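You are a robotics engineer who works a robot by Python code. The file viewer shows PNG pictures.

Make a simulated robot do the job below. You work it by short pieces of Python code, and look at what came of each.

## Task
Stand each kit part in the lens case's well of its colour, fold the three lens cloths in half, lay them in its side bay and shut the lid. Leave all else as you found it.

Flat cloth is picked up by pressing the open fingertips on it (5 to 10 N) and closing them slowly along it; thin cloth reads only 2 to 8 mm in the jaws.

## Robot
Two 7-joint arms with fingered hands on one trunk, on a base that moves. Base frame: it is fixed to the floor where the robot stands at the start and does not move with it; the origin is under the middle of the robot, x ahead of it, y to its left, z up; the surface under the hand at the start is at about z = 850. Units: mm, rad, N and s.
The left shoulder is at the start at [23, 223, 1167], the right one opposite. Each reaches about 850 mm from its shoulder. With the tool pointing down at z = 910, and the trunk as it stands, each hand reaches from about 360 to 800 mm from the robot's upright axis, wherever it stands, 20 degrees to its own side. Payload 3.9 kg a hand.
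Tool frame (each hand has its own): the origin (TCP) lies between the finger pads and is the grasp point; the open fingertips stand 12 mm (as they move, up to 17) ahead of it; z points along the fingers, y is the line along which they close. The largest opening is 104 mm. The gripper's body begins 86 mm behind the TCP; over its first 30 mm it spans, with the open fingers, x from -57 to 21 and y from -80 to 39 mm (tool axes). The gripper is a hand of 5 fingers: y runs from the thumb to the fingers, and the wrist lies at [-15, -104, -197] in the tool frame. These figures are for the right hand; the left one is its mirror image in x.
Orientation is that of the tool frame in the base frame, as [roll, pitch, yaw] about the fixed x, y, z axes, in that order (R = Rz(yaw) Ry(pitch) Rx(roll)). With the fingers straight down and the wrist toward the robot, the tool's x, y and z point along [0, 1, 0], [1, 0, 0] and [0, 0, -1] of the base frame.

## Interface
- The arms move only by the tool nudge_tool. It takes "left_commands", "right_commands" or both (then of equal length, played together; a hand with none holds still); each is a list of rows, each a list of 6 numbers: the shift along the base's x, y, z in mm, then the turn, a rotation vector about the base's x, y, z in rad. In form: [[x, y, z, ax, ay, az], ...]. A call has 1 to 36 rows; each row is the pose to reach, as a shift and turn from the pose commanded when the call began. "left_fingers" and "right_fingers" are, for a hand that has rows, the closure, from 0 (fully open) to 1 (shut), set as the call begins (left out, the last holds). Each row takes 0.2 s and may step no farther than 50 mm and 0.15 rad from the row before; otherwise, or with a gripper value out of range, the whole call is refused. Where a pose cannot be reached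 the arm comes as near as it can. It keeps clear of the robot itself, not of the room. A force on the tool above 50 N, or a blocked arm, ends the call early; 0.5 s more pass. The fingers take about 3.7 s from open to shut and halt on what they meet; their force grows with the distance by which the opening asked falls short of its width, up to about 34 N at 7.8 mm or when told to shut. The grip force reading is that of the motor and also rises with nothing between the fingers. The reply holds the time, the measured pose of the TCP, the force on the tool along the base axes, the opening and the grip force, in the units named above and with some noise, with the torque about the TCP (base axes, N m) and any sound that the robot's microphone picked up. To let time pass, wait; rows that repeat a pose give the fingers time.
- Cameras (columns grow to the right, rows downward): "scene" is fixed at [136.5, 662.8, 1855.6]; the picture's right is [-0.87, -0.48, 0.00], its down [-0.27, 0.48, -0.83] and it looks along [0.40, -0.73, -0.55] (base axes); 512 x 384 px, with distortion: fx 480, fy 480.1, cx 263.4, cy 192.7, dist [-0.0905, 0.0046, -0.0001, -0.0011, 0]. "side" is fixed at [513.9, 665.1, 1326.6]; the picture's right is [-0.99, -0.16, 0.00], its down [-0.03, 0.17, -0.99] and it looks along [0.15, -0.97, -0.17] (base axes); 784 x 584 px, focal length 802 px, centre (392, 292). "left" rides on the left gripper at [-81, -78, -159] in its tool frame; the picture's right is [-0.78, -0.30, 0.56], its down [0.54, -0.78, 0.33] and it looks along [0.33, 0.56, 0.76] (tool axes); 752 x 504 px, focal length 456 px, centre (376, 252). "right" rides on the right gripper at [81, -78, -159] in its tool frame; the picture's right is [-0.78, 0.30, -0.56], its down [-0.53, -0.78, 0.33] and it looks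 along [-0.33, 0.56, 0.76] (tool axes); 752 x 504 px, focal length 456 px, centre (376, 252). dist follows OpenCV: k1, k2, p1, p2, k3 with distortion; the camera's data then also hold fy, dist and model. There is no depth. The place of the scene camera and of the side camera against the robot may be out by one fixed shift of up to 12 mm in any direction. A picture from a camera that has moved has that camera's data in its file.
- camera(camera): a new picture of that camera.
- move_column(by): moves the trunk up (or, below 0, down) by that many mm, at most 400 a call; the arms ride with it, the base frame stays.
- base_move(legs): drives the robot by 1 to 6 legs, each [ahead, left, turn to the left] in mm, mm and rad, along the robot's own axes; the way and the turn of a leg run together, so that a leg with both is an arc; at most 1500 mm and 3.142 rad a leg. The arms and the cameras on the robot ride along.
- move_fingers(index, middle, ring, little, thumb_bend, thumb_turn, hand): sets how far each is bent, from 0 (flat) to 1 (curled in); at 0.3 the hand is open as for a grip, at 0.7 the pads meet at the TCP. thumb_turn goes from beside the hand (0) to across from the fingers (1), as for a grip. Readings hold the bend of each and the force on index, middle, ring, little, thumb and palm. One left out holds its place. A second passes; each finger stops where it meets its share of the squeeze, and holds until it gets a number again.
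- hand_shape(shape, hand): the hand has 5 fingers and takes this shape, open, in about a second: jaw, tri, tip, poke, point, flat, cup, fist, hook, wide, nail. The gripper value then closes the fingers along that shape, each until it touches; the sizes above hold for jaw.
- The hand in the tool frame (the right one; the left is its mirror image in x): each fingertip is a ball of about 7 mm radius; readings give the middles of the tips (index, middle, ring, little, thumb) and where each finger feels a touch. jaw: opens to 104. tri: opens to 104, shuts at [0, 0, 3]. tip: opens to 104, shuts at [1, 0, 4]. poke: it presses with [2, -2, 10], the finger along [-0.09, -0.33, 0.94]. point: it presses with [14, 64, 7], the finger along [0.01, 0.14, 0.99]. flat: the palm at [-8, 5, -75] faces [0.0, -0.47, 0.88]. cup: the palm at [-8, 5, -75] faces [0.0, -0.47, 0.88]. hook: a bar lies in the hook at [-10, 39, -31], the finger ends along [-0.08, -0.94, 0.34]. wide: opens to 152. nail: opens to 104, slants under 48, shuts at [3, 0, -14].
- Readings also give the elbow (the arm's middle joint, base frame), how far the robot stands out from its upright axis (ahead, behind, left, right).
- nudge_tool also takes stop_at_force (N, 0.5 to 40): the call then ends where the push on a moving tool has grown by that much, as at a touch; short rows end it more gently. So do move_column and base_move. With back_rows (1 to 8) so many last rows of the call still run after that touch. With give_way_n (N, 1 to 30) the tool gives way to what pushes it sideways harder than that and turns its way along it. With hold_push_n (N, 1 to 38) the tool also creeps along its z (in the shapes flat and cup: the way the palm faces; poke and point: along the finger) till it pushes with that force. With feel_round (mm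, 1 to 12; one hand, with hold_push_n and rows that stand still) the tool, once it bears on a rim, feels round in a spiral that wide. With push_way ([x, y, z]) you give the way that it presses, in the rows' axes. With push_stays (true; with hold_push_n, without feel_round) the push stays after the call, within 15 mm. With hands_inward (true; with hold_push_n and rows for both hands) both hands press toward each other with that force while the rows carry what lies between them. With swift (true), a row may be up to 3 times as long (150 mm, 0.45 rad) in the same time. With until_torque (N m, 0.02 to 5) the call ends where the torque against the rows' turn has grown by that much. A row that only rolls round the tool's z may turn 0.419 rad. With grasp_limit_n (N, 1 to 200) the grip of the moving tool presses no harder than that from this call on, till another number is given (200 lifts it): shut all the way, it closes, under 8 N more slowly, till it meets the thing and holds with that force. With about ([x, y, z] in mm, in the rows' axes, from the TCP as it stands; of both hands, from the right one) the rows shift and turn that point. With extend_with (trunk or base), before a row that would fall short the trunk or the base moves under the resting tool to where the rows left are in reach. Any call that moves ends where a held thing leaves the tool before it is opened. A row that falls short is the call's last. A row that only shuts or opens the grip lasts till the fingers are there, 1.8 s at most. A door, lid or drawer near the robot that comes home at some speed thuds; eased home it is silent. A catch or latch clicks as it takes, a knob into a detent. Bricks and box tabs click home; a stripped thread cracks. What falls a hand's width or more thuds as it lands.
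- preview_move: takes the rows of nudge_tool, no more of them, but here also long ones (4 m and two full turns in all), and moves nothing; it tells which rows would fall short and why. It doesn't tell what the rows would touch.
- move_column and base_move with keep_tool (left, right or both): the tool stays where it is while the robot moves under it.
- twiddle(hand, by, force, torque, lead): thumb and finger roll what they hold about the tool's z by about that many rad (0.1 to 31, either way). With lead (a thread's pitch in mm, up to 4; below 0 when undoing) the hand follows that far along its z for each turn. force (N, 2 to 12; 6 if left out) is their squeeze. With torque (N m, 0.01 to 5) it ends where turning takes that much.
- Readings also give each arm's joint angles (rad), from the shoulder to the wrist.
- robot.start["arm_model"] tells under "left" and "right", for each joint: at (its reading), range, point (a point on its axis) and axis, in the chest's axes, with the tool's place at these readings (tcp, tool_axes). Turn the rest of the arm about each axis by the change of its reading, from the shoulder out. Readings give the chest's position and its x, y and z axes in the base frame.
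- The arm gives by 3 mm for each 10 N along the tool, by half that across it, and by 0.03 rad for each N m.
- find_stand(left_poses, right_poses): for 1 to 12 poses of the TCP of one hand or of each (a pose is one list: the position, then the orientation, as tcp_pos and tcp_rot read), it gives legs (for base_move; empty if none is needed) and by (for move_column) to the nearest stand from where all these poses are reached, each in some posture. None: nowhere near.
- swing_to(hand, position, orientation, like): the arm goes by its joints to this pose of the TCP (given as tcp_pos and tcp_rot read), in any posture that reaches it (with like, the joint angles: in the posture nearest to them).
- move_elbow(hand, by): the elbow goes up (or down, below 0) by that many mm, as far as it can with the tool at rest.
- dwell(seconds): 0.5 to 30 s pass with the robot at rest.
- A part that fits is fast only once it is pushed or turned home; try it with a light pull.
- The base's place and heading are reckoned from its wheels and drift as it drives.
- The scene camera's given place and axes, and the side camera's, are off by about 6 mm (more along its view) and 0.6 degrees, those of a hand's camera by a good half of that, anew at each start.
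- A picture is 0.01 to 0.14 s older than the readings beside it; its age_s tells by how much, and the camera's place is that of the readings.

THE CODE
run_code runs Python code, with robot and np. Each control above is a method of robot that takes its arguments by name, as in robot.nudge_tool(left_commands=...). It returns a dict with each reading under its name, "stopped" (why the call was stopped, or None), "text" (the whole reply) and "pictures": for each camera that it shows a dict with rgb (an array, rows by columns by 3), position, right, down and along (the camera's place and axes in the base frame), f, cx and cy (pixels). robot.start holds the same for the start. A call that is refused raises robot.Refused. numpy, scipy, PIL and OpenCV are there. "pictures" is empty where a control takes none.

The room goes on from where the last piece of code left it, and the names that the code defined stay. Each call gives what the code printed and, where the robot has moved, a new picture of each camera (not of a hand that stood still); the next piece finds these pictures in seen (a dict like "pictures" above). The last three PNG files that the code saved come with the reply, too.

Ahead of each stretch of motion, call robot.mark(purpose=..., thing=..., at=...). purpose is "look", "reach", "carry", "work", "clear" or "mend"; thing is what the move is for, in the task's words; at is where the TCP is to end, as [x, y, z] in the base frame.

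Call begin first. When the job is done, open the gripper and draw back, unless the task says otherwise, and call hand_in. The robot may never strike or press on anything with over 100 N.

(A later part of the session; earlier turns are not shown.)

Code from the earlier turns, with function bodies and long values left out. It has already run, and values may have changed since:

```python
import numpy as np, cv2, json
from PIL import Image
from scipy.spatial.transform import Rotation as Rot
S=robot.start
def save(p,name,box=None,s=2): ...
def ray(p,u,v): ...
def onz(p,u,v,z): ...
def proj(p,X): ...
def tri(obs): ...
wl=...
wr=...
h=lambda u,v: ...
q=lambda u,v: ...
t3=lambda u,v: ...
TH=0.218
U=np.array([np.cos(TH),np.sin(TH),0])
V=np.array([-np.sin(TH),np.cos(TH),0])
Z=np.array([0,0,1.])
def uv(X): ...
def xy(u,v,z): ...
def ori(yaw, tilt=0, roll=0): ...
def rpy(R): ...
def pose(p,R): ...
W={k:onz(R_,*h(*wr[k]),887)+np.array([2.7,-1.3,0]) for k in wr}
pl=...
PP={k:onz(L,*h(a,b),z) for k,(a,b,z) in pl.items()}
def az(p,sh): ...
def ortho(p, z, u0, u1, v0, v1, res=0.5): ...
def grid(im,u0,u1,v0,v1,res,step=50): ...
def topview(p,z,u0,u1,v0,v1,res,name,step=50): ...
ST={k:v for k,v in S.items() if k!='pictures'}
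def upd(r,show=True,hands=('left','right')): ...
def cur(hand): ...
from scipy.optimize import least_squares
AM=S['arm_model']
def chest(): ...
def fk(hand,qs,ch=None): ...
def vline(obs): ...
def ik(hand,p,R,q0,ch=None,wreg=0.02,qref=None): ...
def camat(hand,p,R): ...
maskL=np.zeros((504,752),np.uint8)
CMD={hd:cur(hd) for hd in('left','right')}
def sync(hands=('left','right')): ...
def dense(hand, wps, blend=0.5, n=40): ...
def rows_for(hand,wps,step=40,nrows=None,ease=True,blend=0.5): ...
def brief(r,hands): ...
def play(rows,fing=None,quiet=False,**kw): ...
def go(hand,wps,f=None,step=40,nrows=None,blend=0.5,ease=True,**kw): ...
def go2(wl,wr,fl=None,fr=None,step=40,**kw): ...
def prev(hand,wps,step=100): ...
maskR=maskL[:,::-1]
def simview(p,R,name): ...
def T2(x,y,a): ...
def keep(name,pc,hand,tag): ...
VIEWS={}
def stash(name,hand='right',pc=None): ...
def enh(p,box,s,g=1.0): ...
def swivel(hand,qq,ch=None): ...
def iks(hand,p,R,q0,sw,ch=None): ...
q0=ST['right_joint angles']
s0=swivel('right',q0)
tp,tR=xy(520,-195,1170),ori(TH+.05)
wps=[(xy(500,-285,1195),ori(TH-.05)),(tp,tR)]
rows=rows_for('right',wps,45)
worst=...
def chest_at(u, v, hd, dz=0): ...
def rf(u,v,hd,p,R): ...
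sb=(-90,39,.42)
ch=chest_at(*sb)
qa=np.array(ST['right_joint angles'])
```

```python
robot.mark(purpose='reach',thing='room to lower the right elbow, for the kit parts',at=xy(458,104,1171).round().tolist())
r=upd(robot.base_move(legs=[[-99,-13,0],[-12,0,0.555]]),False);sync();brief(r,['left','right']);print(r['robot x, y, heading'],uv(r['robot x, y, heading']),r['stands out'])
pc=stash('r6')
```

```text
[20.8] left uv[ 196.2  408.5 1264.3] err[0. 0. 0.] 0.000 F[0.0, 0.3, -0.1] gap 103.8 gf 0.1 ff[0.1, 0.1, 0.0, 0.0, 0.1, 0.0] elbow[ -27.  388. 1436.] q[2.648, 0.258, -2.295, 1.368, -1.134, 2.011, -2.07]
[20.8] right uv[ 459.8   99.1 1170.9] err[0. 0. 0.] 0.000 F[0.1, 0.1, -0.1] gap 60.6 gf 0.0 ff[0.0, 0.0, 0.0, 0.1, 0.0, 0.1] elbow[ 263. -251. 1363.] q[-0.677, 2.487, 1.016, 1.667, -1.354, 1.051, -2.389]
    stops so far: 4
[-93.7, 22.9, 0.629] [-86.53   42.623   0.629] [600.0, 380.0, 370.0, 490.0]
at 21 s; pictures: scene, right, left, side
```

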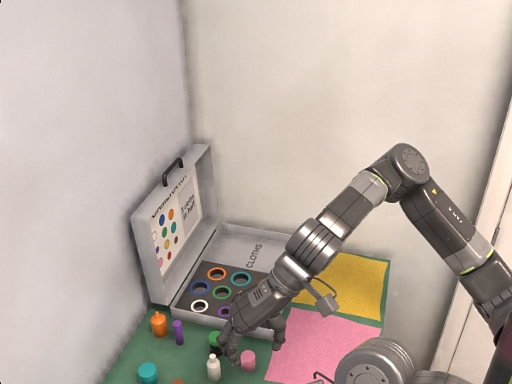

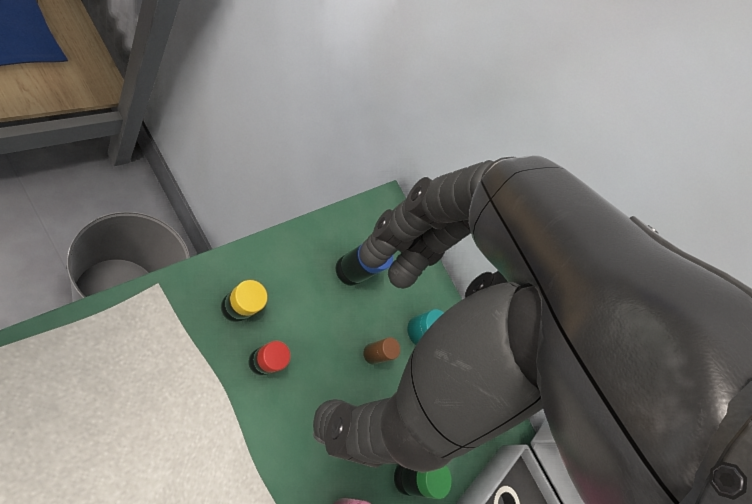

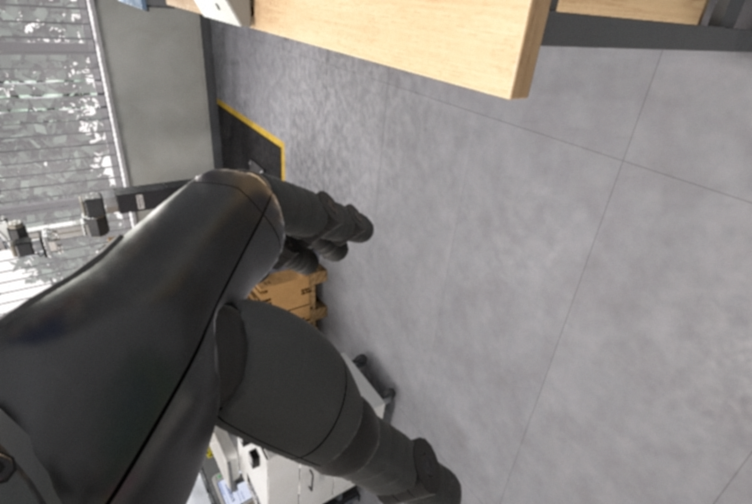

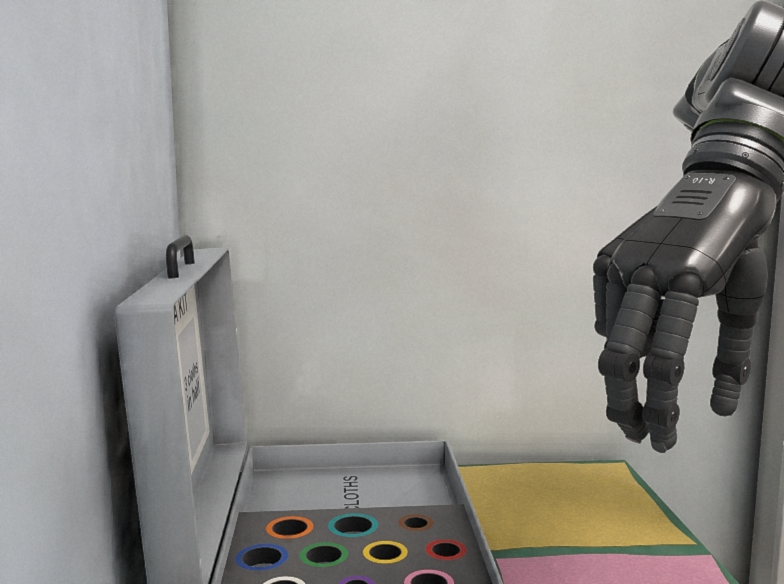

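```python
qa=np.array(ST['right_joint angles']);pa=cur('right')[0];hd_=ST['robot x, y, heading'][2]
res=[]
for v_ in(-150,-100,-50):
  for z_ in(1040,1080):
    for yaw in(.3,.55):
      for sw in(.9,1.1):
        p,R=xy(470,v_,z_),ori(TH+yaw)
        qb,e1,e2=iks('right',p,R,[.7,1.,-.2,1.9,-1.9,1.7,-2.3],sw)
        P_=[fk('right',qa+(qb-qa)*t) for t in np.linspace(0,1,15)]
        d=(p-pa)/np.linalg.norm(p-pa)
        dev=max(np.linalg.norm(a[0]-(pa+d*np.clip((a[0]-pa)@d,0,np.linalg.norm(p-pa)))) for a in P_)
        el=uv([a[2][3] for a in P_])
        print(v_,z_,yaw,sw,qb.round(2),round(e1,1),'dev',round(dev),'minz',round(min(a[0][2] for a in P_)),'elbow',el[-1].round(0),'min v',el[:,1].min().round(),'corner',np.hypot(el[:,0]-20,el[:,1]+508).min().round())
```

```text
-150 1040 0.3 0.9 [ 0.62  1.09 -0.04  2.04 -2.11  1.71 -2.63] 0.0 dev 149 minz 1040 elbow [ 225. -380. 1050.] min v -447.0 corner 157.0
-150 1040 0.3 1.1 [ 0.67  1.25 -0.21  2.04 -2.01  1.55 -2.55] 0.0 dev 145 minz 1040 elbow [ 214. -407. 1092.] min v -448.0 corner 153.0
-150 1040 0.55 0.9 [ 0.58  1.11  0.01  1.97 -1.95  1.62 -2.89] 0.0 dev 149 minz 1040 elbow [ 219. -387. 1053.] min v -447.0 corner 157.0
-150 1040 0.55 1.1 [ 0.61  1.27 -0.14  1.97 -1.85  1.45 -2.84] 0.0 dev 143 minz 1040 elbow [ 207. -413. 1094.] min v -448.0 corner 154.0
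-150 1080 0.3 0.9 [ 0.81  1.13 -0.15  2.   -2.04  1.76 -2.61] 0.0 dev 133 minz 1080 elbow [ 240. -379. 1078.] min v -448.0 corner 152.0
-150 1080 0.3 1.1 [ 0.93  1.29 -0.38  2.   -1.93  1.6  -2.54] 0.0 dev 133 minz 1080 elbow [ 224. -405. 1118.] min v -450.0 corner 144.0
-150 1080 0.55 0.9 [ 0.77  1.16 -0.11  1.93 -1.88  1.67 -2.87] 0.0 dev 134 minz 1080 elbow [ 233. -387. 1080.] min v -448.0 corner 152.0
-150 1080 0.55 1.1 [ 0.87  1.31 -0.33  1.93 -1.78  1.51 -2.82] 0.0 dev 133 minz 1080 elbow [ 217. -411. 1120.] min v -450.0 corner 144.0
-100 1040 0.3 0.9 [ 0.8   1.   -0.26  2.04 -2.19  1.76 -2.52] 0.0 dev 181 minz 1036 elbow [ 254. -350. 1049.] min v -447.0 corner 156.0
-100 1040 0.3 1.1 [ 0.93  1.16 -0.48  2.04 -2.08  1.61 -2.43] 0.0 dev 179 minz 1038 elbow [ 246. -378. 1092.] min v -449.0 corner 149.0
-100 1040 0.55 0.9 [ 0.76  1.04 -0.21  1.99 -2.03  1.65 -2.78] 0.0 dev 177 minz 1039 elbow [ 246. -360. 1052.] min v -447.0 corner 155.0
-100 1040 0.55 1.1 [ 0.88  1.19 -0.43  1.99 -1.93  1.49 -2.71] 0.0 dev 176 minz 1040 elbow [ 238. -387. 1093.] min v -449.0 corner 149.0
-100 1080 0.3 0.9 [ 0.98  1.03 -0.34  2.01 -2.11  1.81 -2.51] 0.0 dev 174 minz 1070 elbow [ 269. -347. 1077.] min v -448.0 corner 152.0
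-100 1080 0.3 1.1 [ 1.14  1.17 -0.6   2.01 -2.    1.66 -2.43] 0.0 dev 173 minz 1074 elbow [ 257. -375. 1118.] min v -450.0 corner 142.0
-100 1080 0.55 0.9 [ 0.94  1.06 -0.3   1.95 -1.96  1.7  -2.76] 0.0 dev 169 minz 1075 elbow [ 260. -358. 1080.] min v -448.0 corner 151.0
-100 1080 0.55 1.1 [ 1.1   1.21 -0.56  1.95 -1.85  1.54 -2.7 ] 0.0 dev 170 minz 1077 elbow [ 248. -384. 1120.] min v -451.0 corner 141.0
-50 1040 0.3 0.9 [ 0.94  0.9  -0.43  2.03 -2.26  1.8  -2.44] 0.0 dev 228 minz 1024 elbow [ 280. -314. 1050.] min v -447.0 corner 155.0
-50 1040 0.3 1.1 [ 1.09  1.04 -0.67  2.03 -2.14  1.66 -2.33] 0.0 dev 225 minz 1029 elbow [ 277. -343. 1092.] min v -449.0 corner 149.0
-50 1040 0.55 0.9 [ 0.91  0.94 -0.38  1.98 -2.1   1.68 -2.68] 0.0 dev 222 minz 1031 elbow [ 272. -327. 1052.] min v -448.0 corner 155.0
-50 1040 0.55 1.1 [ 1.06  1.08 -0.63  1.98 -2.    1.52 -2.6 ] 0.0 dev 220 minz 1034 elbow [ 267. -355. 1094.] min v -449.0 corner 149.0
-50 1080 0.3 0.9 [ 1.09  0.91 -0.48  1.99 -2.18  1.86 -2.43] 0.0 dev 224 minz 1056 elbow [ 294. -309. 1078.] min v -448.0 corner 151.0
-50 1080 0.3 1.1 [ 1.26  1.04 -0.74  1.99 -2.06  1.71 -2.33] 0.0 dev 221 minz 1060 elbow [ 286. -338. 1119.] min v -450.0 corner 143.0
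-50 1080 0.55 0.9 [ 1.07  0.95 -0.45  1.95 -2.03  1.73 -2.67] 0.0 dev 217 minz 1063 elbow [ 286. -323. 1080.] min v -448.0 corner 151.0
-50 1080 0.55 1.1 [ 1.23  1.08 -0.71  1.95 -1.92  1.58 -2.6 ] 0.0 dev 216 minz 1067 elbow [ 277. -351. 1120.] min v -450.0 corner 142.0
at 21 s; pictures: none, as the robot has not moved
```

```python
p,R=xy(470,-105,1065),ori(TH+.35)
qb,e1,e2=iks('right',p,R,[.7,1.,-.2,1.9,-1.9,1.7,-2.3],.9);print(qb)
robot.mark(purpose='reach',thing='pink kit part',at=p.round().tolist())
try:
    r=upd(robot.swing_to(hand='right',position=p.tolist(),orientation=rpy(R).tolist(),like=qb.tolist()),False);sync();brief(r,['right']);print(swivel('right',r['right_joint angles']))
    pc=stash('r7')
except robot.Refused as e: print('refused',e)
```

```text
[ 0.884  1.038 -0.277  2.014 -2.1    1.763 -2.572]
[24.4] right uv[ 469.8 -105.2 1064.4] err[0. 0. 0.] 0.000 F[0.1, 0.1, -0.1] gap 60.6 gf 0.0 ff[0.0, 0.0, 0.0, 0.0, 0.1, 0.0] elbow[ 257. -362. 1077.] q[0.922, 1.077, -0.337, 2.016, -2.066, 1.731, -2.545]
    stops so far: 4
0.9514100453168888
at 24 s; pictures: scene, right, side
```

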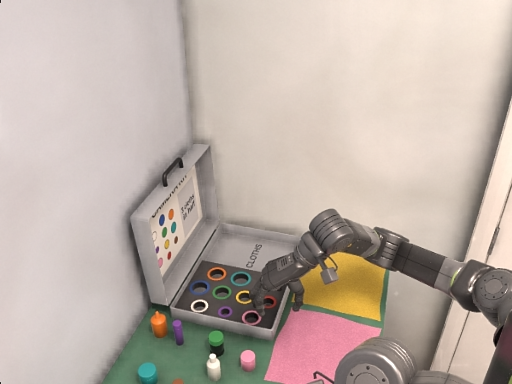

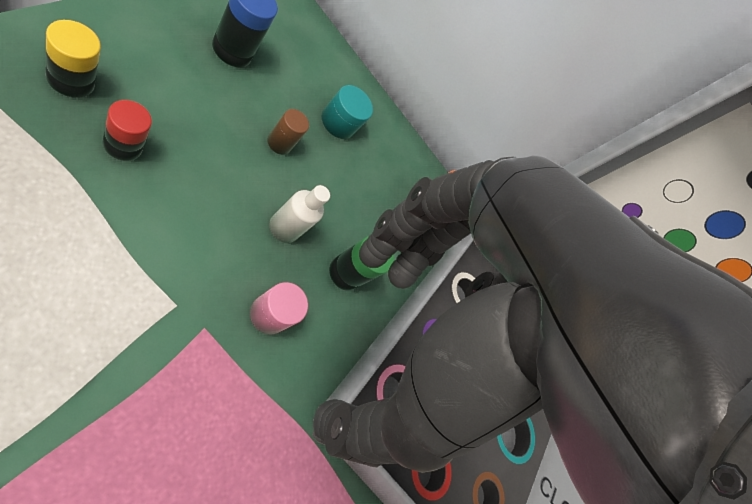

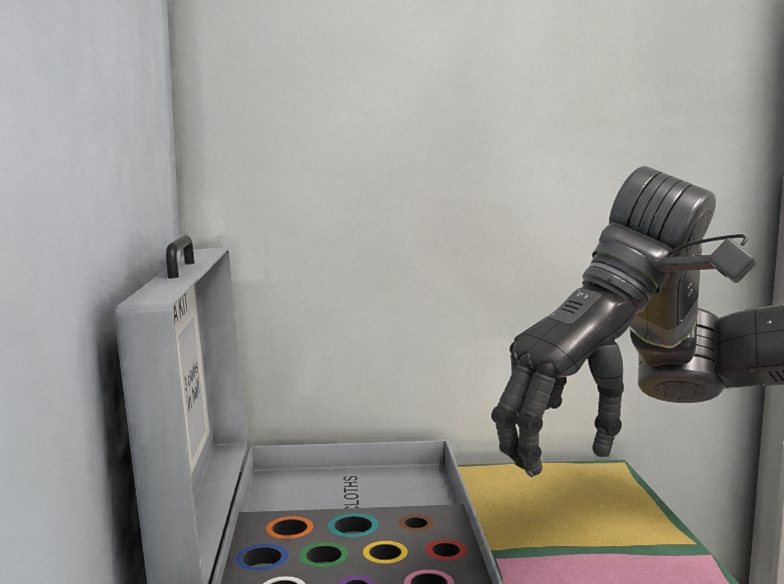

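```python
def legs_to(targets):
    x,y,a=ST['robot x, y, heading'];cu=uv([x,y,0])[:2];a-=TH;out=[]
    for u,v,b in targets:
        d=np.array([u,v])-cu;t=b-a;m=a+t/2;k=np.sinc(t/2/np.pi)
        out.append([float((d[0]*np.cos(m)+d[1]*np.sin(m))/k),float((-d[0]*np.sin(m)+d[1]*np.cos(m))/k),float(t)]);cu=np.array([u,v]);a=b
    return out
lg=legs_to([(-10,-45,.03),(75,-45,.03)]);print(lg)
robot.mark(purpose='reach',thing='pink kit part',at=cur('right')[0].round().tolist())
r=upd(robot.base_move(legs=lg,keep_tool='right'),False);sync();brief(r,['left','right']);print(r['robot x, y, heading'],uv(r['robot x, y, heading']),r['stands out'],swivel('right',r['right_joint angles']))
pc=stash('r8')
```

```text
[[55.94017776719883, -102.90376546210535, -0.381], [84.96175286866394, -2.549617517212131, 0.0]]
[30.0] left uv[ 466.3  196.1 1264.4] err[0. 0. 0.] 0.000 F[0.0, 0.0, -0.5] gap 103.8 gf 0.0 ff[0.0, 0.1, 0.0, 0.1, 0.0, 0.1] elbow[ 252.  258. 1436.] q[2.651, 0.26, -2.295, 1.37, -1.133, 2.011, -2.068]
[30.0] right uv[ 465.7 -101.1 1065.5] err[0. 0. 0.] 0.000 F[0.3, 0.1, -0.2] gap 60.6 gf 0.0 ff[0.0, 0.0, 0.0, 0.0, 0.1, 0.0] elbow[ 388. -381. 1066.] q[1.227, 0.44, -0.764, 2.236, -2.183, 2.012, -2.171]
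    stops so far: 4
[72.0, -27.8, 0.261] [ 64.283 -42.714   0.261] [490.0, 380.0, 370.0, 420.0] 0.9215045657637304
at 30 s; pictures: scene, right, left, side
```

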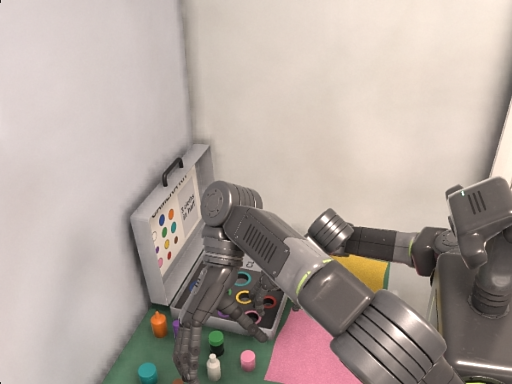

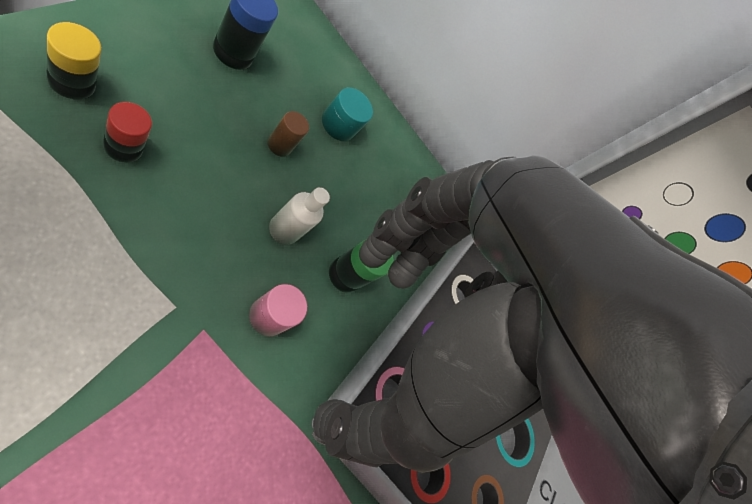

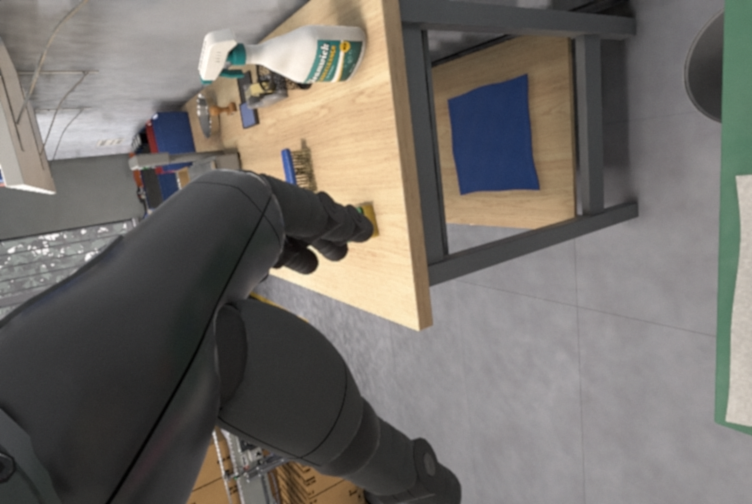

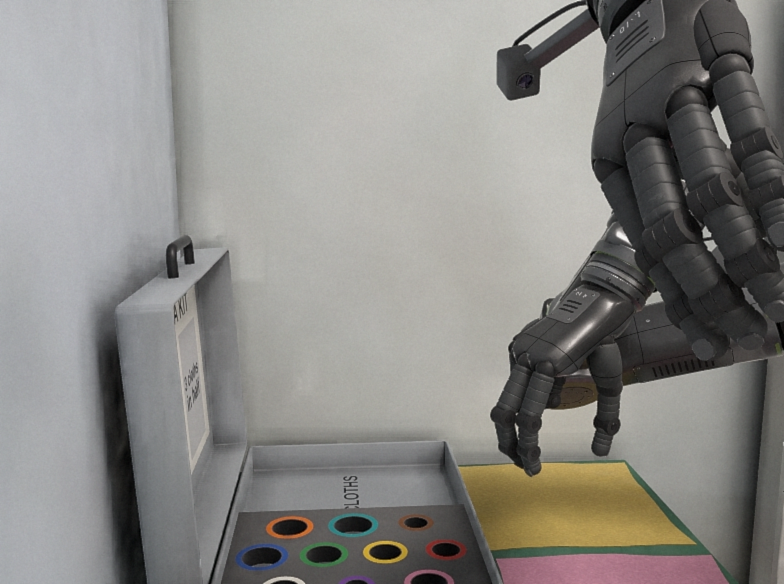

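```python
for i in range(3):
    rr=robot.camera(camera='right');pc=rr['pictures']['right'];print(pc['position'],pc['right'],pc['down'],pc['along'],rr.get('right_tcp_pos'),rr.get('right_tcp_rot'))
print(repr(pc['along']*1e3))
save(VIEWS['r8']['pic'],'a.png',(20,0,420,350),4)
save(VIEWS['r5']['pic'],'b.png',(30,50,440,450),4)
```

```text
[ 366.7   26.7 1225.5] [ 0.671 -0.491  0.556] [-0.363 -0.871 -0.331] [ 0.647  0.02  -0.763] None None
[ 366.7   26.7 1225.5] [ 0.671 -0.491  0.556] [-0.363 -0.871 -0.331] [ 0.647  0.02  -0.763] None None
[ 366.7   26.7 1225.5] [ 0.671 -0.491  0.556] [-0.363 -0.871 -0.331] [ 0.647  0.02  -0.763] None None
array([ 646.6,   20.1, -762.6])
at 30 s; pictures: a.png, b.png
```

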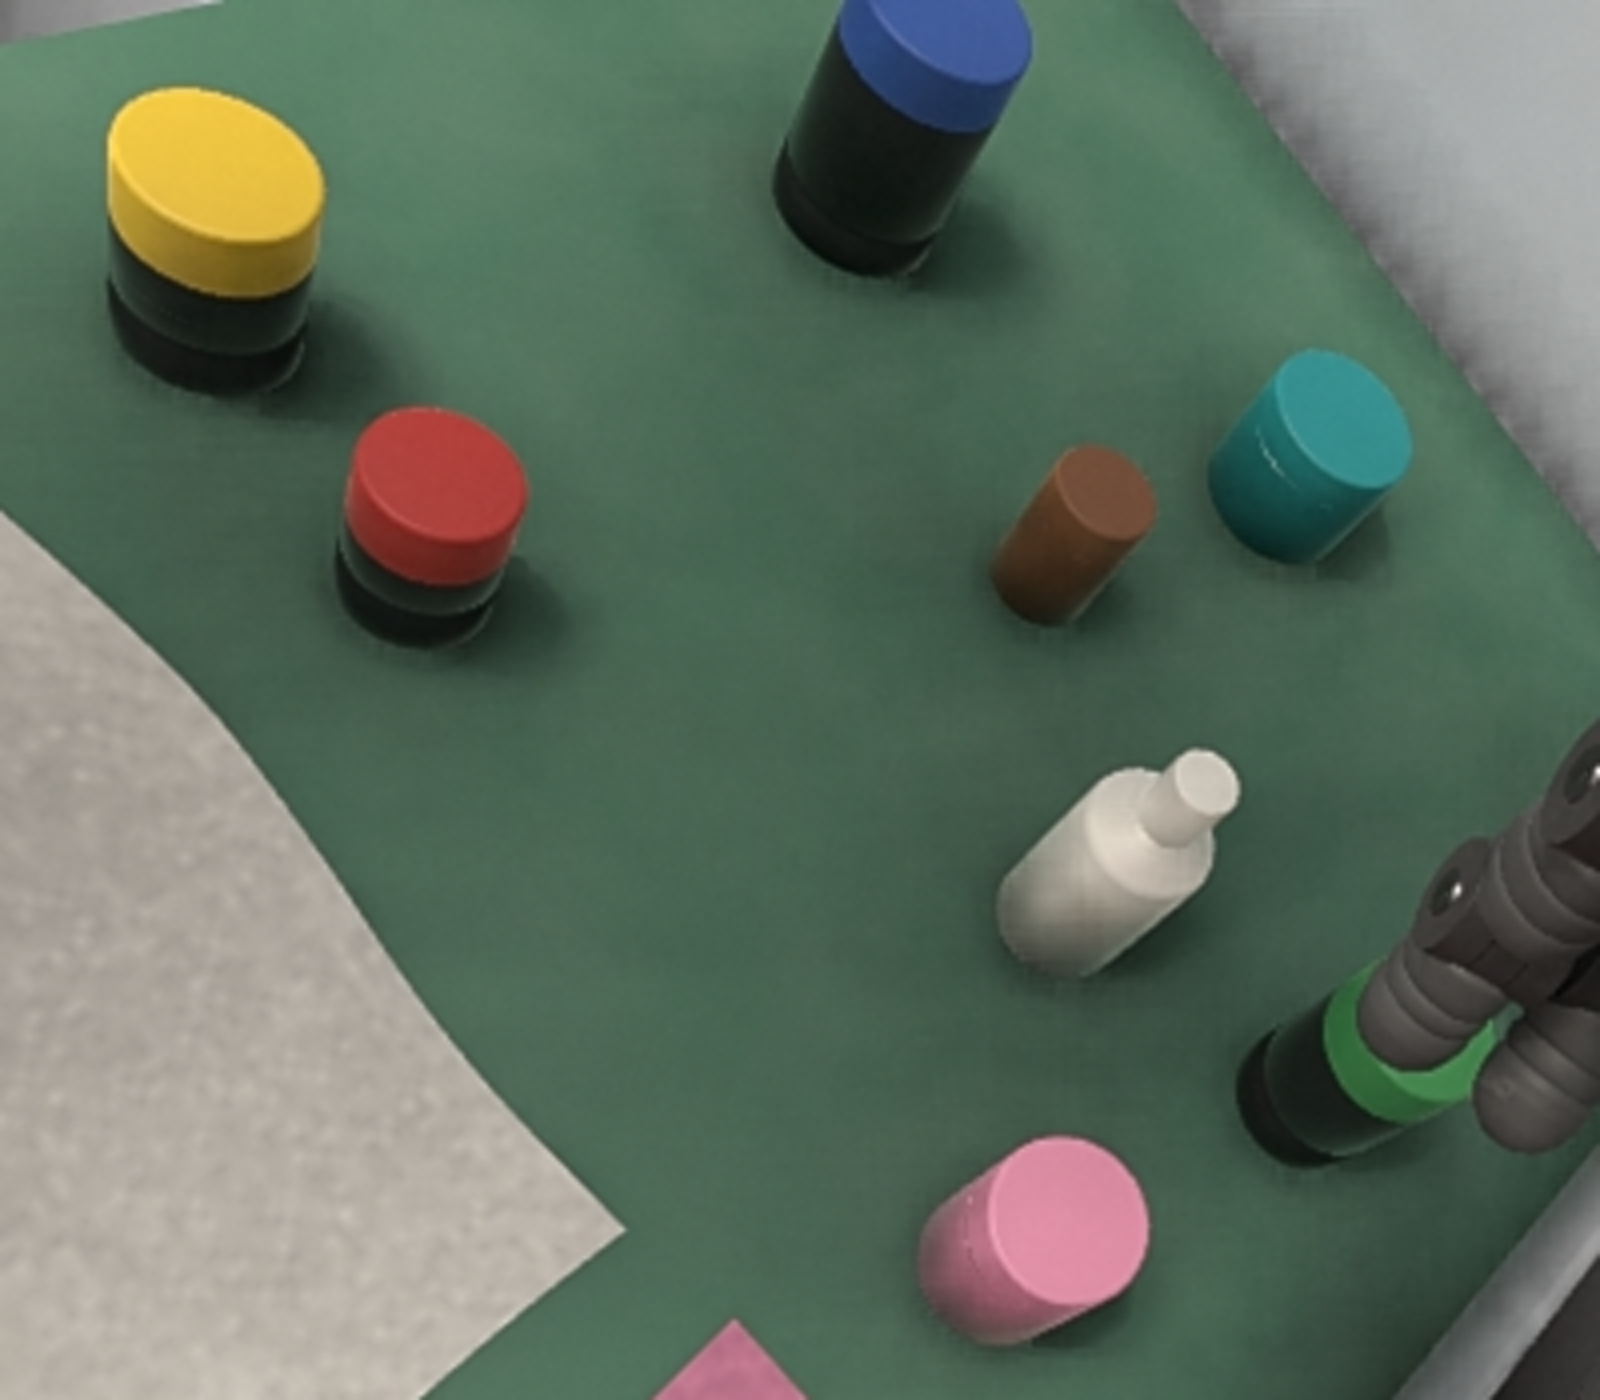

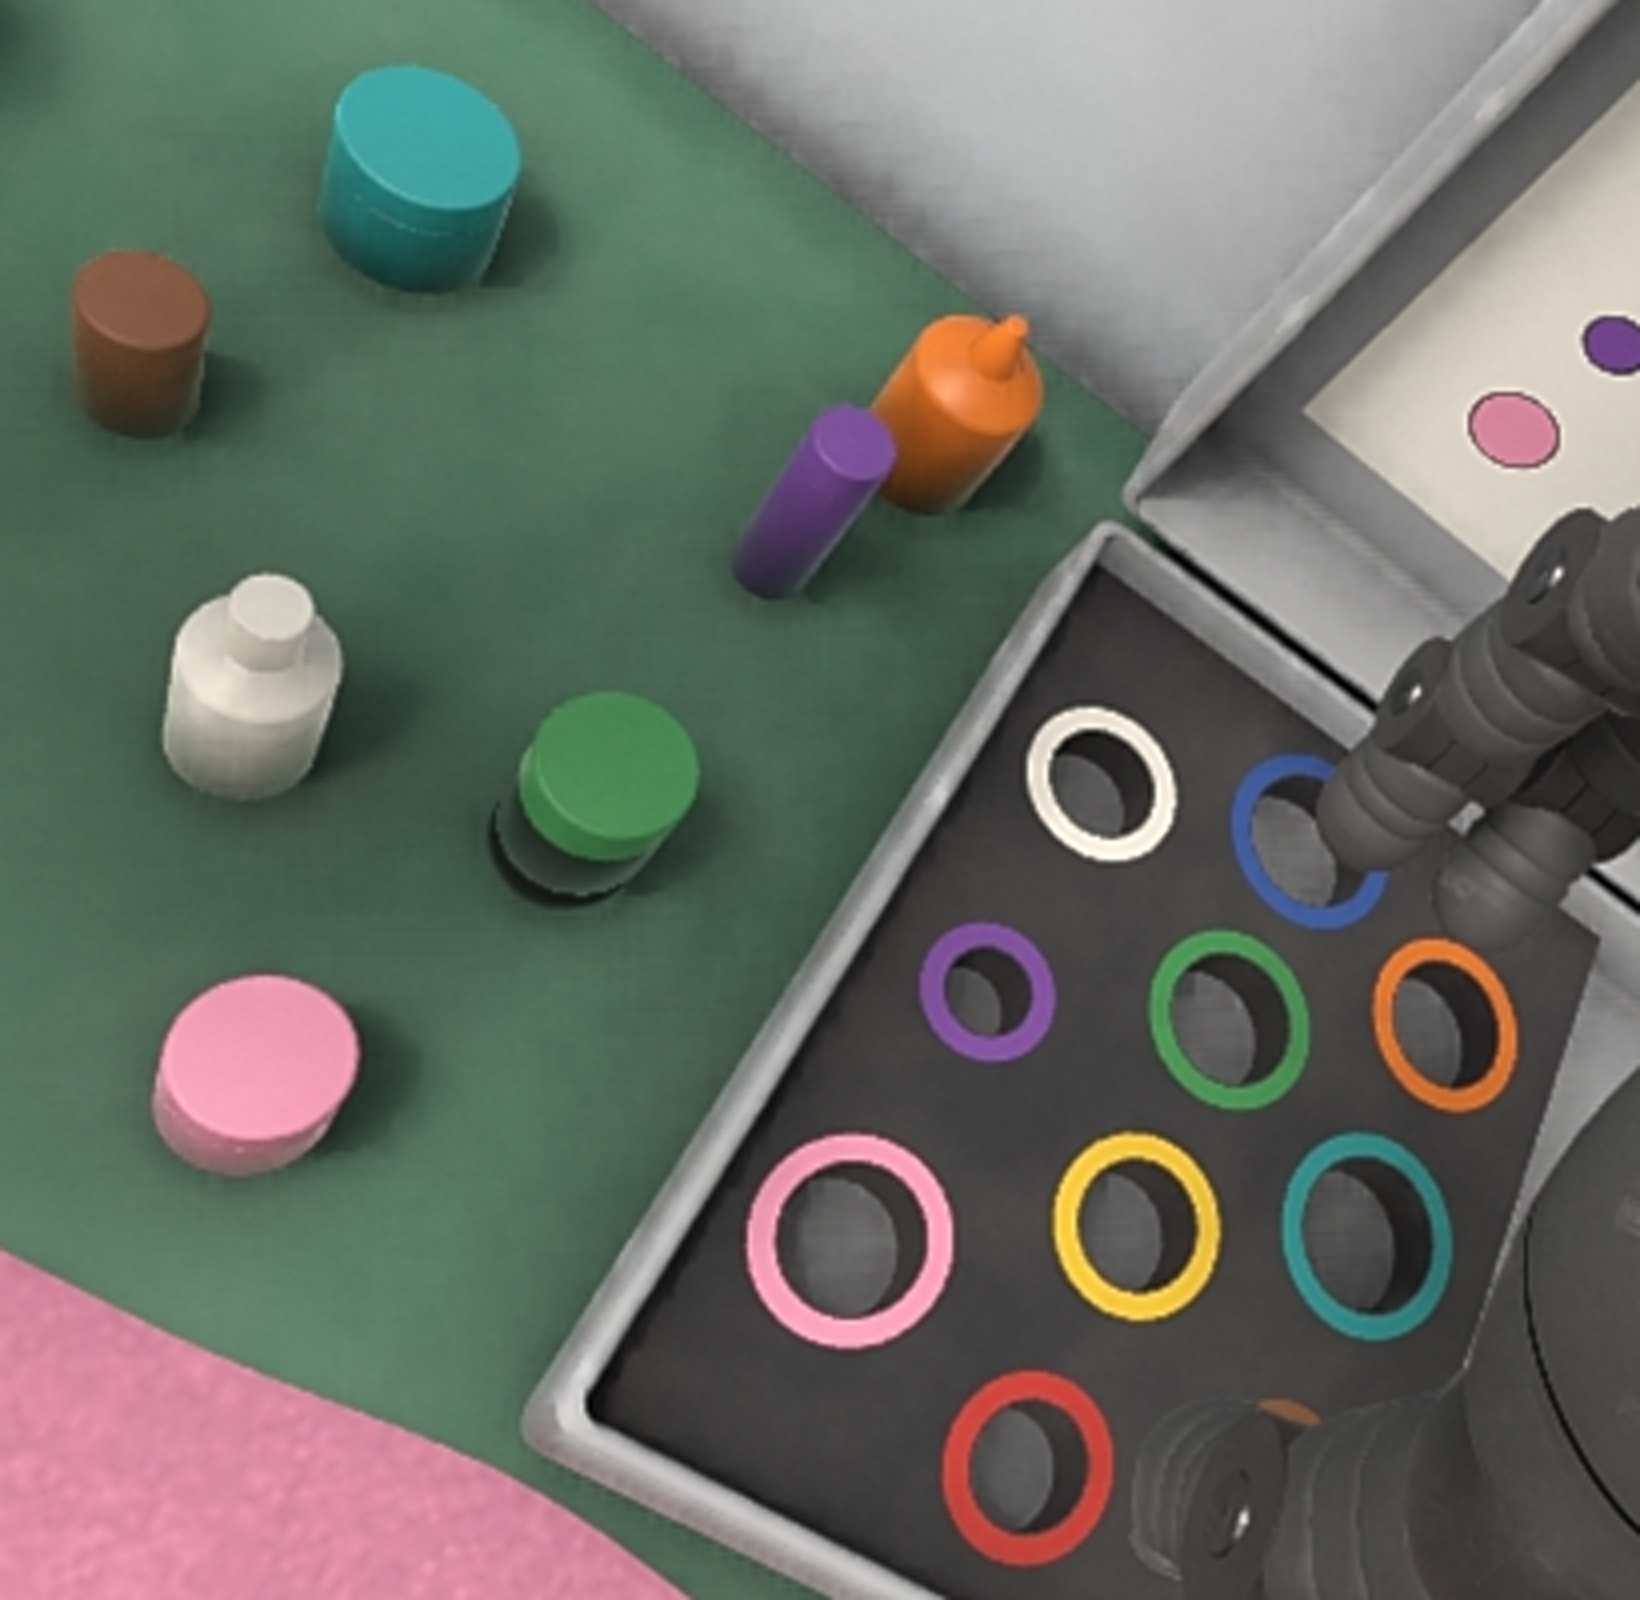

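```python
COL=['pink','teal','brown','red','yellow','green','blue','white','purple','orange']
OBS={}
def addobs(v,d,kind,off=(0,0),s=1):
    for k,(a,b) in d.items(): OBS[(v,kind,k)]=np.array([off[0]+(a+.5)/s-.5,off[1]+(b+.5)/s-.5])
addobs('r0',wr,'w',s=2);addobs('l0',wl,'w',s=2)
addobs('l0',{k:pl[k][:2] for k in pl},'p',s=2)
o=['white','blue','orange','green','purple','pink','yellow','teal','red','brown']
addobs('r1',dict(zip(o,[(168,50),(228,67),(270,110),(211,104),(143,94),(112,144),(191,146),(254,152),(168,192),(235,201)])),'w')
addobs('r2',dict(zip(o,[(180,55),(239,74),(280,115),(221,108),(154,97),(124,146),(200,150),(263,157),(177,197),(244,205)])),'w')
addobs('r3',dict(zip(o,[(196,74),(254,90),(293,133),(236,127),(170,116),(140,164),(215,168),(276,175),(192,215),(256,223)])),'w')
addobs('r4',dict(zip(o,[(226,91),(280,106),(319,147),(264,143),(204,134),(177,183),(246,184),(303,190),(226,231),(286,238)])),'w')
addobs('r4',dict(green=(99,71),pink=(24,130)),'p');addobs('r3',dict(green=(58,47)),'p')
addobs('r5',dict(white=(1102,784),blue=(1311,841),purple=(988,992),green=(1229,1020),orange=(1446,1025),pink=(850,1241),yellow=(1137,1226),teal=(1367,1236),red=(1028,1467)),'w',(30,50),4)
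addobs('r5',dict(teal=(428,137),brown=(142,300),white=(271,609),green=(615,762),purple=(853,443),orange=(1016,326),pink=(260,1057)),'p',(30,50),4)
addobs('r6',dict(yellow=(251,296),red=(277,355),brown=(391,348)),'p')
addobs('r8',dict(yellow=(218,164),red=(440,474),brown=(1104,493),teal=(1343,418),white=(1205,784),pink=(1069,1220),blue=(940,17)),'p',(20,0),4)
addobs('r7',dict(yellow=(73,39),red=(129,116),brown=(295,121),teal=(355,101),white=(321,194),pink=(288,303)),'p')
addobs('l1',dict(orange=(528,172),purple=(544,214),green=(615,283),teal=(462,279),white=(567,339),pink=(668,369),brown=(490,339),blue=(402,368),red=(514,472)),'p')
addobs('l1',dict(white=(640,169),blue=(672,115),purple=(696,210)),'w')
addobs('l2',dict(yellow=(707,100)),'p')
STAND=dict(r0='A',l0='A',r1='B',l1='B',l2='B',r2='B',r3='C',r4='D',r5='D',r6='E',r7='E',r8='F')
REF='F'
M=dict(mount={'left':np.zeros(6),'right':np.zeros(6)},stand={s:np.zeros(3) for s in 'ABCDEF'},zf=np.array([887.]),zt=np.array([851.]),rw=np.array([7.]),
  well={k:np.r_[W[k][:2],d/2] for k,d in dict(white=33,blue=43,orange=42,green=39,teal=45,purple=24,yellow=35,pink=38,red=31,brown=28).items()},
  part={k:np.r_[PP[k],17.] for k in COL},view={})
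def corr(pc,hand,stand=None,M_=None,dv=None):
    M_=M_ or M;m=M_['mount'][hand]
    A=np.array([pc['right'],pc['down'],pc['along']]).T;u_,_,vt=np.linalg.svd(A);A=u_@vt
    pos=pc['position']+A@m[:3];A=A@Rot.from_rotvec(m[3:]).as_matrix()
    if dv is not None: pos=pos+dv[:3];A=Rot.from_rotvec(dv[3:]).as_matrix()@A
    if stand is not None:
        s=M_['stand'][stand];Rz=Rot.from_euler('z',s[2]).as_matrix();pos=Rz@pos+[s[0],s[1],0];A=Rz@A
    return dict(position=pos,right=A[:,0],down=A[:,1],along=A[:,2],f=pc['f'],cx=pc['cx']-.5,cy=pc['cy']-.5,rgb=pc['rgb'])
def vcam(v,M_=None):
    M_=M_ or M;return corr(VIEWS[v]['pic'],VIEWS[v]['hand'],STAND[v],M_,M_['view'].get(v))
import copy
def solve(M,keys,resf,**kw):
    def get(M_,k): return M_[k[0]] if len(k)==1 else M_[k[0]][k[1]]
    x0=np.concatenate([get(M,k) for k in keys]);M2=copy.deepcopy(M)
    def put(x):
        i=0
        for k in keys: a=get(M2,k);a[:]=x[i:i+len(a)];i+=len(a)
        return M2
    s=least_squares(lambda x:resf(put(x)),x0,x_scale='jac',**kw);return put(s.x),s
def priors(M_):
    r=[M_['mount'][h_]/np.array([2.5]*3+[.005]*3) for h_ in M_['mount']]
    r+=[M_['stand'][s]/np.array([5,5,.01]) for s in M_['stand']]
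    r+=[d/np.array([.6]*3+[.001]*3) for d in M_['view'].values()]
    return np.concatenate(r)
def res_pts(M_):
    cams={v:vcam(v,M_) for v in STAND};r=[]
    for (v,kind,k),px in OBS.items():
        X=np.r_[M_['well'][k][:2],M_['zf']] if kind=='w' else M_['part'][k][:3]
        r.append((proj(cams[v],X)-px)/.7)
    return np.r_[np.concatenate(r),priors(M_),[(M_['well'][k][2]-M['well'][k][2]) for k in COL],[M_['part'][k][3]-17 for k in COL]]
keys=[('mount','left'),('mount','right'),('zf',)]+[('stand',s) for s in 'ABCDE']+[('well',k) for k in COL]+[('part',k) for k in COL]
M,s=solve(M,keys,res_pts,loss='soft_l1')
print(np.sqrt(np.mean(s.fun[:2*len(OBS)]**2))*.7,M['mount'],M['stand'],M['zf'])
for k in COL: print(k,uv(M['part'][k][:3]).round(1),uv(np.r_[M['well'][k][:2],0]).round(1))
for (kk,px),e in zip(OBS.items(),s.fun[:2*len(OBS)].reshape(-1,2)):
    if np.linalg.norm(e)>2: print(kk,e*.7)
```

```text
0.47940213429406264 {'left': array([-1.298, -1.293,  1.894, -0.003, -0.003,  0.003]), 'right': array([ 0.043, -0.325,  3.656,  0.001,  0.003,  0.001])} {'A': array([-3.61 , -0.128, -0.003]), 'B': array([-3.056, -0.017, -0.002]), 'C': array([-2.763,  0.245,  0.   ]), 'D': array([-3.828,  0.811,  0.   ]), 'E': array([-5.444,  2.269,  0.001]), 'F': array([0., 0., 0.])} [877.506]
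pink [537.2 -86.3 891.6] [ 569.4 -217.1    0. ]
teal [750.3  21.9 892.9] [ 645.4 -350.3    0. ]
brown [665.9  35.1 893. ] [ 570.5 -351.1    0. ]
red [537.9  97.  893.5] [ 543.2 -284.4    0. ]
yellow [540.4 160.1 900.6] [ 611.  -283.6    0. ]
green [ 627.7 -106.6  906.4] [ 679. -283.    0.]
blue [696.1 140.9 917.7] [ 746.9 -282.2    0. ]
white [605.9 -35.5 927.3] [ 719.7 -215.7    0. ]
purple [ 729.5 -104.8  925.5] [ 644.7 -216.7    0. ]
orange [ 759.1 -119.8  967.4] [ 720.5 -349.9    0. ]
('l0', 'p', 'orange') [3.668 0.591]
('r2', 'w', 'blue') [-0.185 -1.431]
('l1', 'p', 'white') [-0.163 -1.673]
at 30 s; pictures: none, as the robot has not moved
```

```python
from scipy.ndimage import map_coordinates, gaussian_filter
OBS.pop(('l0','p','orange'));OBS.pop(('l1','p','orange'))
M['part']['orange'][:3]=xy(789,-119,930)
# part: x,y,ztop,r ; bottles also have a shoulder height and a nozzle radius
for k,d in dict(pink=34,teal=41,brown=24,red=27,yellow=31,green=35,blue=39,white=29,purple=20,orange=37).items(): M['part'][k][3]=d/2
M['sh']={'white':np.array([906.,6.5]),'orange':np.array([903.,3.])}
GONE={}  # view -> parts no longer at their first place ; FULL: wells filled
FULL={}
def circ(c,r,a): return np.stack([c[0]+r*np.cos(a),c[1]+r*np.sin(a),np.full(len(a),c[2])],1)
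def circles(M_,kind,k):
    if kind=='w':
        w=M_['well'][k];return [((w[0],w[1],M_['zf'][0]),w[2]),((w[0],w[1],M_['zf'][0]),w[2]+M_['rw'][0])]
    p=M_['part'][k];out=[((p[0],p[1],M_['zt'][0]),p[3])]
    if k in M_['sh']:
        out+=[((p[0],p[1],M_['sh'][k][0]),p[3])]
        if k=='white': out+=[((p[0],p[1],p[2]),M_['sh'][k][1])]
    else: out+=[((p[0],p[1],p[2]),p[3])]
    return out
def handmask(v):
    st=VIEWS[v]['st'];hd=VIEWS[v]['hand']
    if hd=='left': return cv2.dilate(maskL,np.ones((15,15),np.uint8))
    m=np.zeros((504,752),np.uint8)
    if st['right_shape']=='jaw': m=np.ascontiguousarray(maskR)
    else: cv2.fillPoly(m,[np.array([(752,320),(537,155),(480,160),(405,180),(340,250),(345,290),(420,295),(470,250),(470,285),(410,340),(385,395),(310,385),(305,450),(430,475),(540,410),(565,504),(752,504)])],1)
    return cv2.dilate(m,np.ones((13,13),np.uint8))
def measure(views,rng=2.5,N=40):
    E=[]
    for v in views:
        cam=vcam(v);im=gaussian_filter(cam['rgb'].astype(float),(.7,.7,0));hm=handmask(v)
        for kind in 'wp':
            for k in COL:
                if kind=='p' and k in GONE.get(v,()): continue
                if kind=='w' and k in FULL.get(v,()): continue
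                for ci,(c,r) in enumerate(circles(M,kind,k)):
                    if (np.array(c)-cam['position'])@cam['along']<80: continue
                    a=np.linspace(0,2*np.pi,N,endpoint=False)
                    tocam=np.arctan2(*(cam['position'][:2]-np.array(c[:2]))[::-1])
                    if kind=='p' and ci==0: a=a[np.cos(a-tocam)>.15]
                    if kind=='p' and ci==1 and k in M['sh']: a=a[abs(np.cos(a-tocam)+.15)<.45]
                    elif kind=='p' and ci>=1: a=a[np.cos(a-tocam)<0.0]
                    px=proj(cam,circ(c,r,a));tg=proj(cam,circ(c,r,a+.01))-px;n=np.stack([tg[:,1],-tg[:,0]],1);n/=np.linalg.norm(n,axis=1)[:,None]
                    ok=(px[:,0]>6)&(px[:,0]<745)&(px[:,1]>6)&(px[:,1]<497)
                    ok[ok]&=hm[px[ok,1].astype(int),px[ok,0].astype(int)]==0
                    if ok.sum()<4: continue
                    a,px,n=a[ok],px[ok],n[ok];ts=np.arange(-rng-.25,rng+.3,.25)
                    sm=px[:,None]+n[:,None]*ts[None,:,None]
                    val=np.stack([map_coordinates(im[...,ch],[sm[...,1],sm[...,0]],order=3,prefilter=False) for ch in range(3)],-1)
                    g=np.linalg.norm(np.gradient(val,axis=1),axis=2)*4;j=g.argmax(1);good=(j>0)&(j<len(ts)-1)&(g.max(1)>9)
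                    if good.sum()<3: continue
                    ii=np.where(good)[0];jj=j[ii];den=g[ii,jj-1]-2*g[ii,jj]+g[ii,jj+1];t=ts[jj]+.25*.5*(g[ii,jj-1]-g[ii,jj+1])/np.minimum(den,-1e-9)
                    E.append((v,kind,k,ci,a[ii],px[ii]+n[ii]*t[:,None],n[ii]))
    return E
def res_edges(E):
    def f(M_):
        cams={v:vcam(v,M_) for v in {e[0] for e in E}};r=[]
        for v,kind,k,ci,a,px,n in E:
            c,rad=circles(M_,kind,k)[ci];r.append(((proj(cams[v],circ(c,rad,a))-px)*n).sum(1)/(.6 if VIEWS[v]['hand']=='right' else 1.))
        return np.r_[np.concatenate(r),priors(M_),(M_['part']['orange'][2]-930),(M_['sh']['orange'][1]-3)]
    return f
keys=[('mount','left'),('mount','right'),('zf',),('zt',),('rw',),('sh','white'),('sh','orange')]+[('stand',s) for s in 'ABCDE']+[('well',k) for k in COL]+[('part',k) for k in COL]
M['zt'][0]=850
import time;t0=time.time()
for rng in(3,2,1.5):
    E=measure(list(STAND),rng,32);M,s=solve(M,keys,res_edges(E),loss='cauchy',max_nfev=8);print(len(s.fun),np.median(abs(s.fun)),time.time()-t0)
def report():
    print(M['mount'],M['stand'],M['zf'],M['zt'],M['rw'],M['sh'])
    for k in COL: print(k,uv(M['part'][k][:3]).round(1),'d',round(2*M['part'][k][3],1),'well',uv(np.r_[M['well'][k][:2],0]).round(1)[:2],round(2*M['well'][k][2],1))
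report()
def overlay(v,name,box=(0,0,752,504),s=2,extra=()):
    cam=vcam(v) if isinstance(v,str) else v;im=cv2.resize(np.ascontiguousarray(cam['rgb'][box[1]:box[3],box[0]:box[2]]),None,fx=s,fy=s,interpolation=cv2.INTER_CUBIC)
    a=np.linspace(0,2*np.pi,36)
    for c,r in [x for kind in 'wp' for k in COL for x in circles(M,kind,k)]+list(extra):
        if (np.array(c)-cam['position'])@cam['along']<60: continue
        for p in (proj(cam,circ(c,r,a))-box[:2]+.5)*s-.5:
            if abs(p).max()<5000: cv2.circle(im,(int(round(p[0])),int(round(p[1]))),1,(255,255,255),-1)
    Image.fromarray(im).save(name)
overlay('r8','a.png',(20,0,560,504),3);overlay('r5','b.png',(30,50,440,450),3)
```

```text
5929 0.5987920562668796 4.450023174285889
5903 0.19328029160484309 11.476284265518188
5946 0.1808448682807498 17.383229970932007
{'left': array([-0.821, -1.252,  2.159, -0.003, -0.002,  0.003]), 'right': array([-0.06 , -0.319,  3.269,  0.001,  0.003,  0.001])} {'A': array([-3.794, -0.17 , -0.003]), 'B': array([-3.267, -0.14 , -0.002]), 'C': array([-2.633,  0.17 ,  0.   ]), 'D': array([-3.741,  0.908, -0.   ]), 'E': array([-5.587,  2.043,  0.002]), 'F': array([0., 0., 0.])} [877.524] [851.214] [6.905] {'white': array([900.63 ,   7.185]), 'orange': array([901.448,   3.   ])}
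pink [537.1 -86.4 891. ] d 34.7 well [ 569.9 -217.1] 38.1
teal [752.7  22.4 891.5] d 41.9 well [ 645.6 -350.5] 45.8
brown [666.5  35.1 893.6] d 25.0 well [ 570.7 -351.2] 28.8
red [537.9  97.2 894.3] d 27.6 well [ 543.4 -284.4] 31.9
yellow [541.1 161.3 900.1] d 31.7 well [ 611.3 -283.8] 36.0
green [ 627.1 -107.   909.6] d 35.6 well [ 679.  -283.3] 39.8
blue [696.1 140.1 923.4] d 38.6 well [ 746.8 -282.7] 43.6
white [606.7 -35.2 927.1] d 30.9 well [ 719.6 -215.9] 33.9
purple [ 730.1 -105.4  926.5] d 20.8 well [ 644.7 -216.6] 24.8
orange [ 793.6 -120.2  930. ] d 39.3 well [ 720.4 -349.9] 41.8
at 30 s; pictures: a.png, b.png
```

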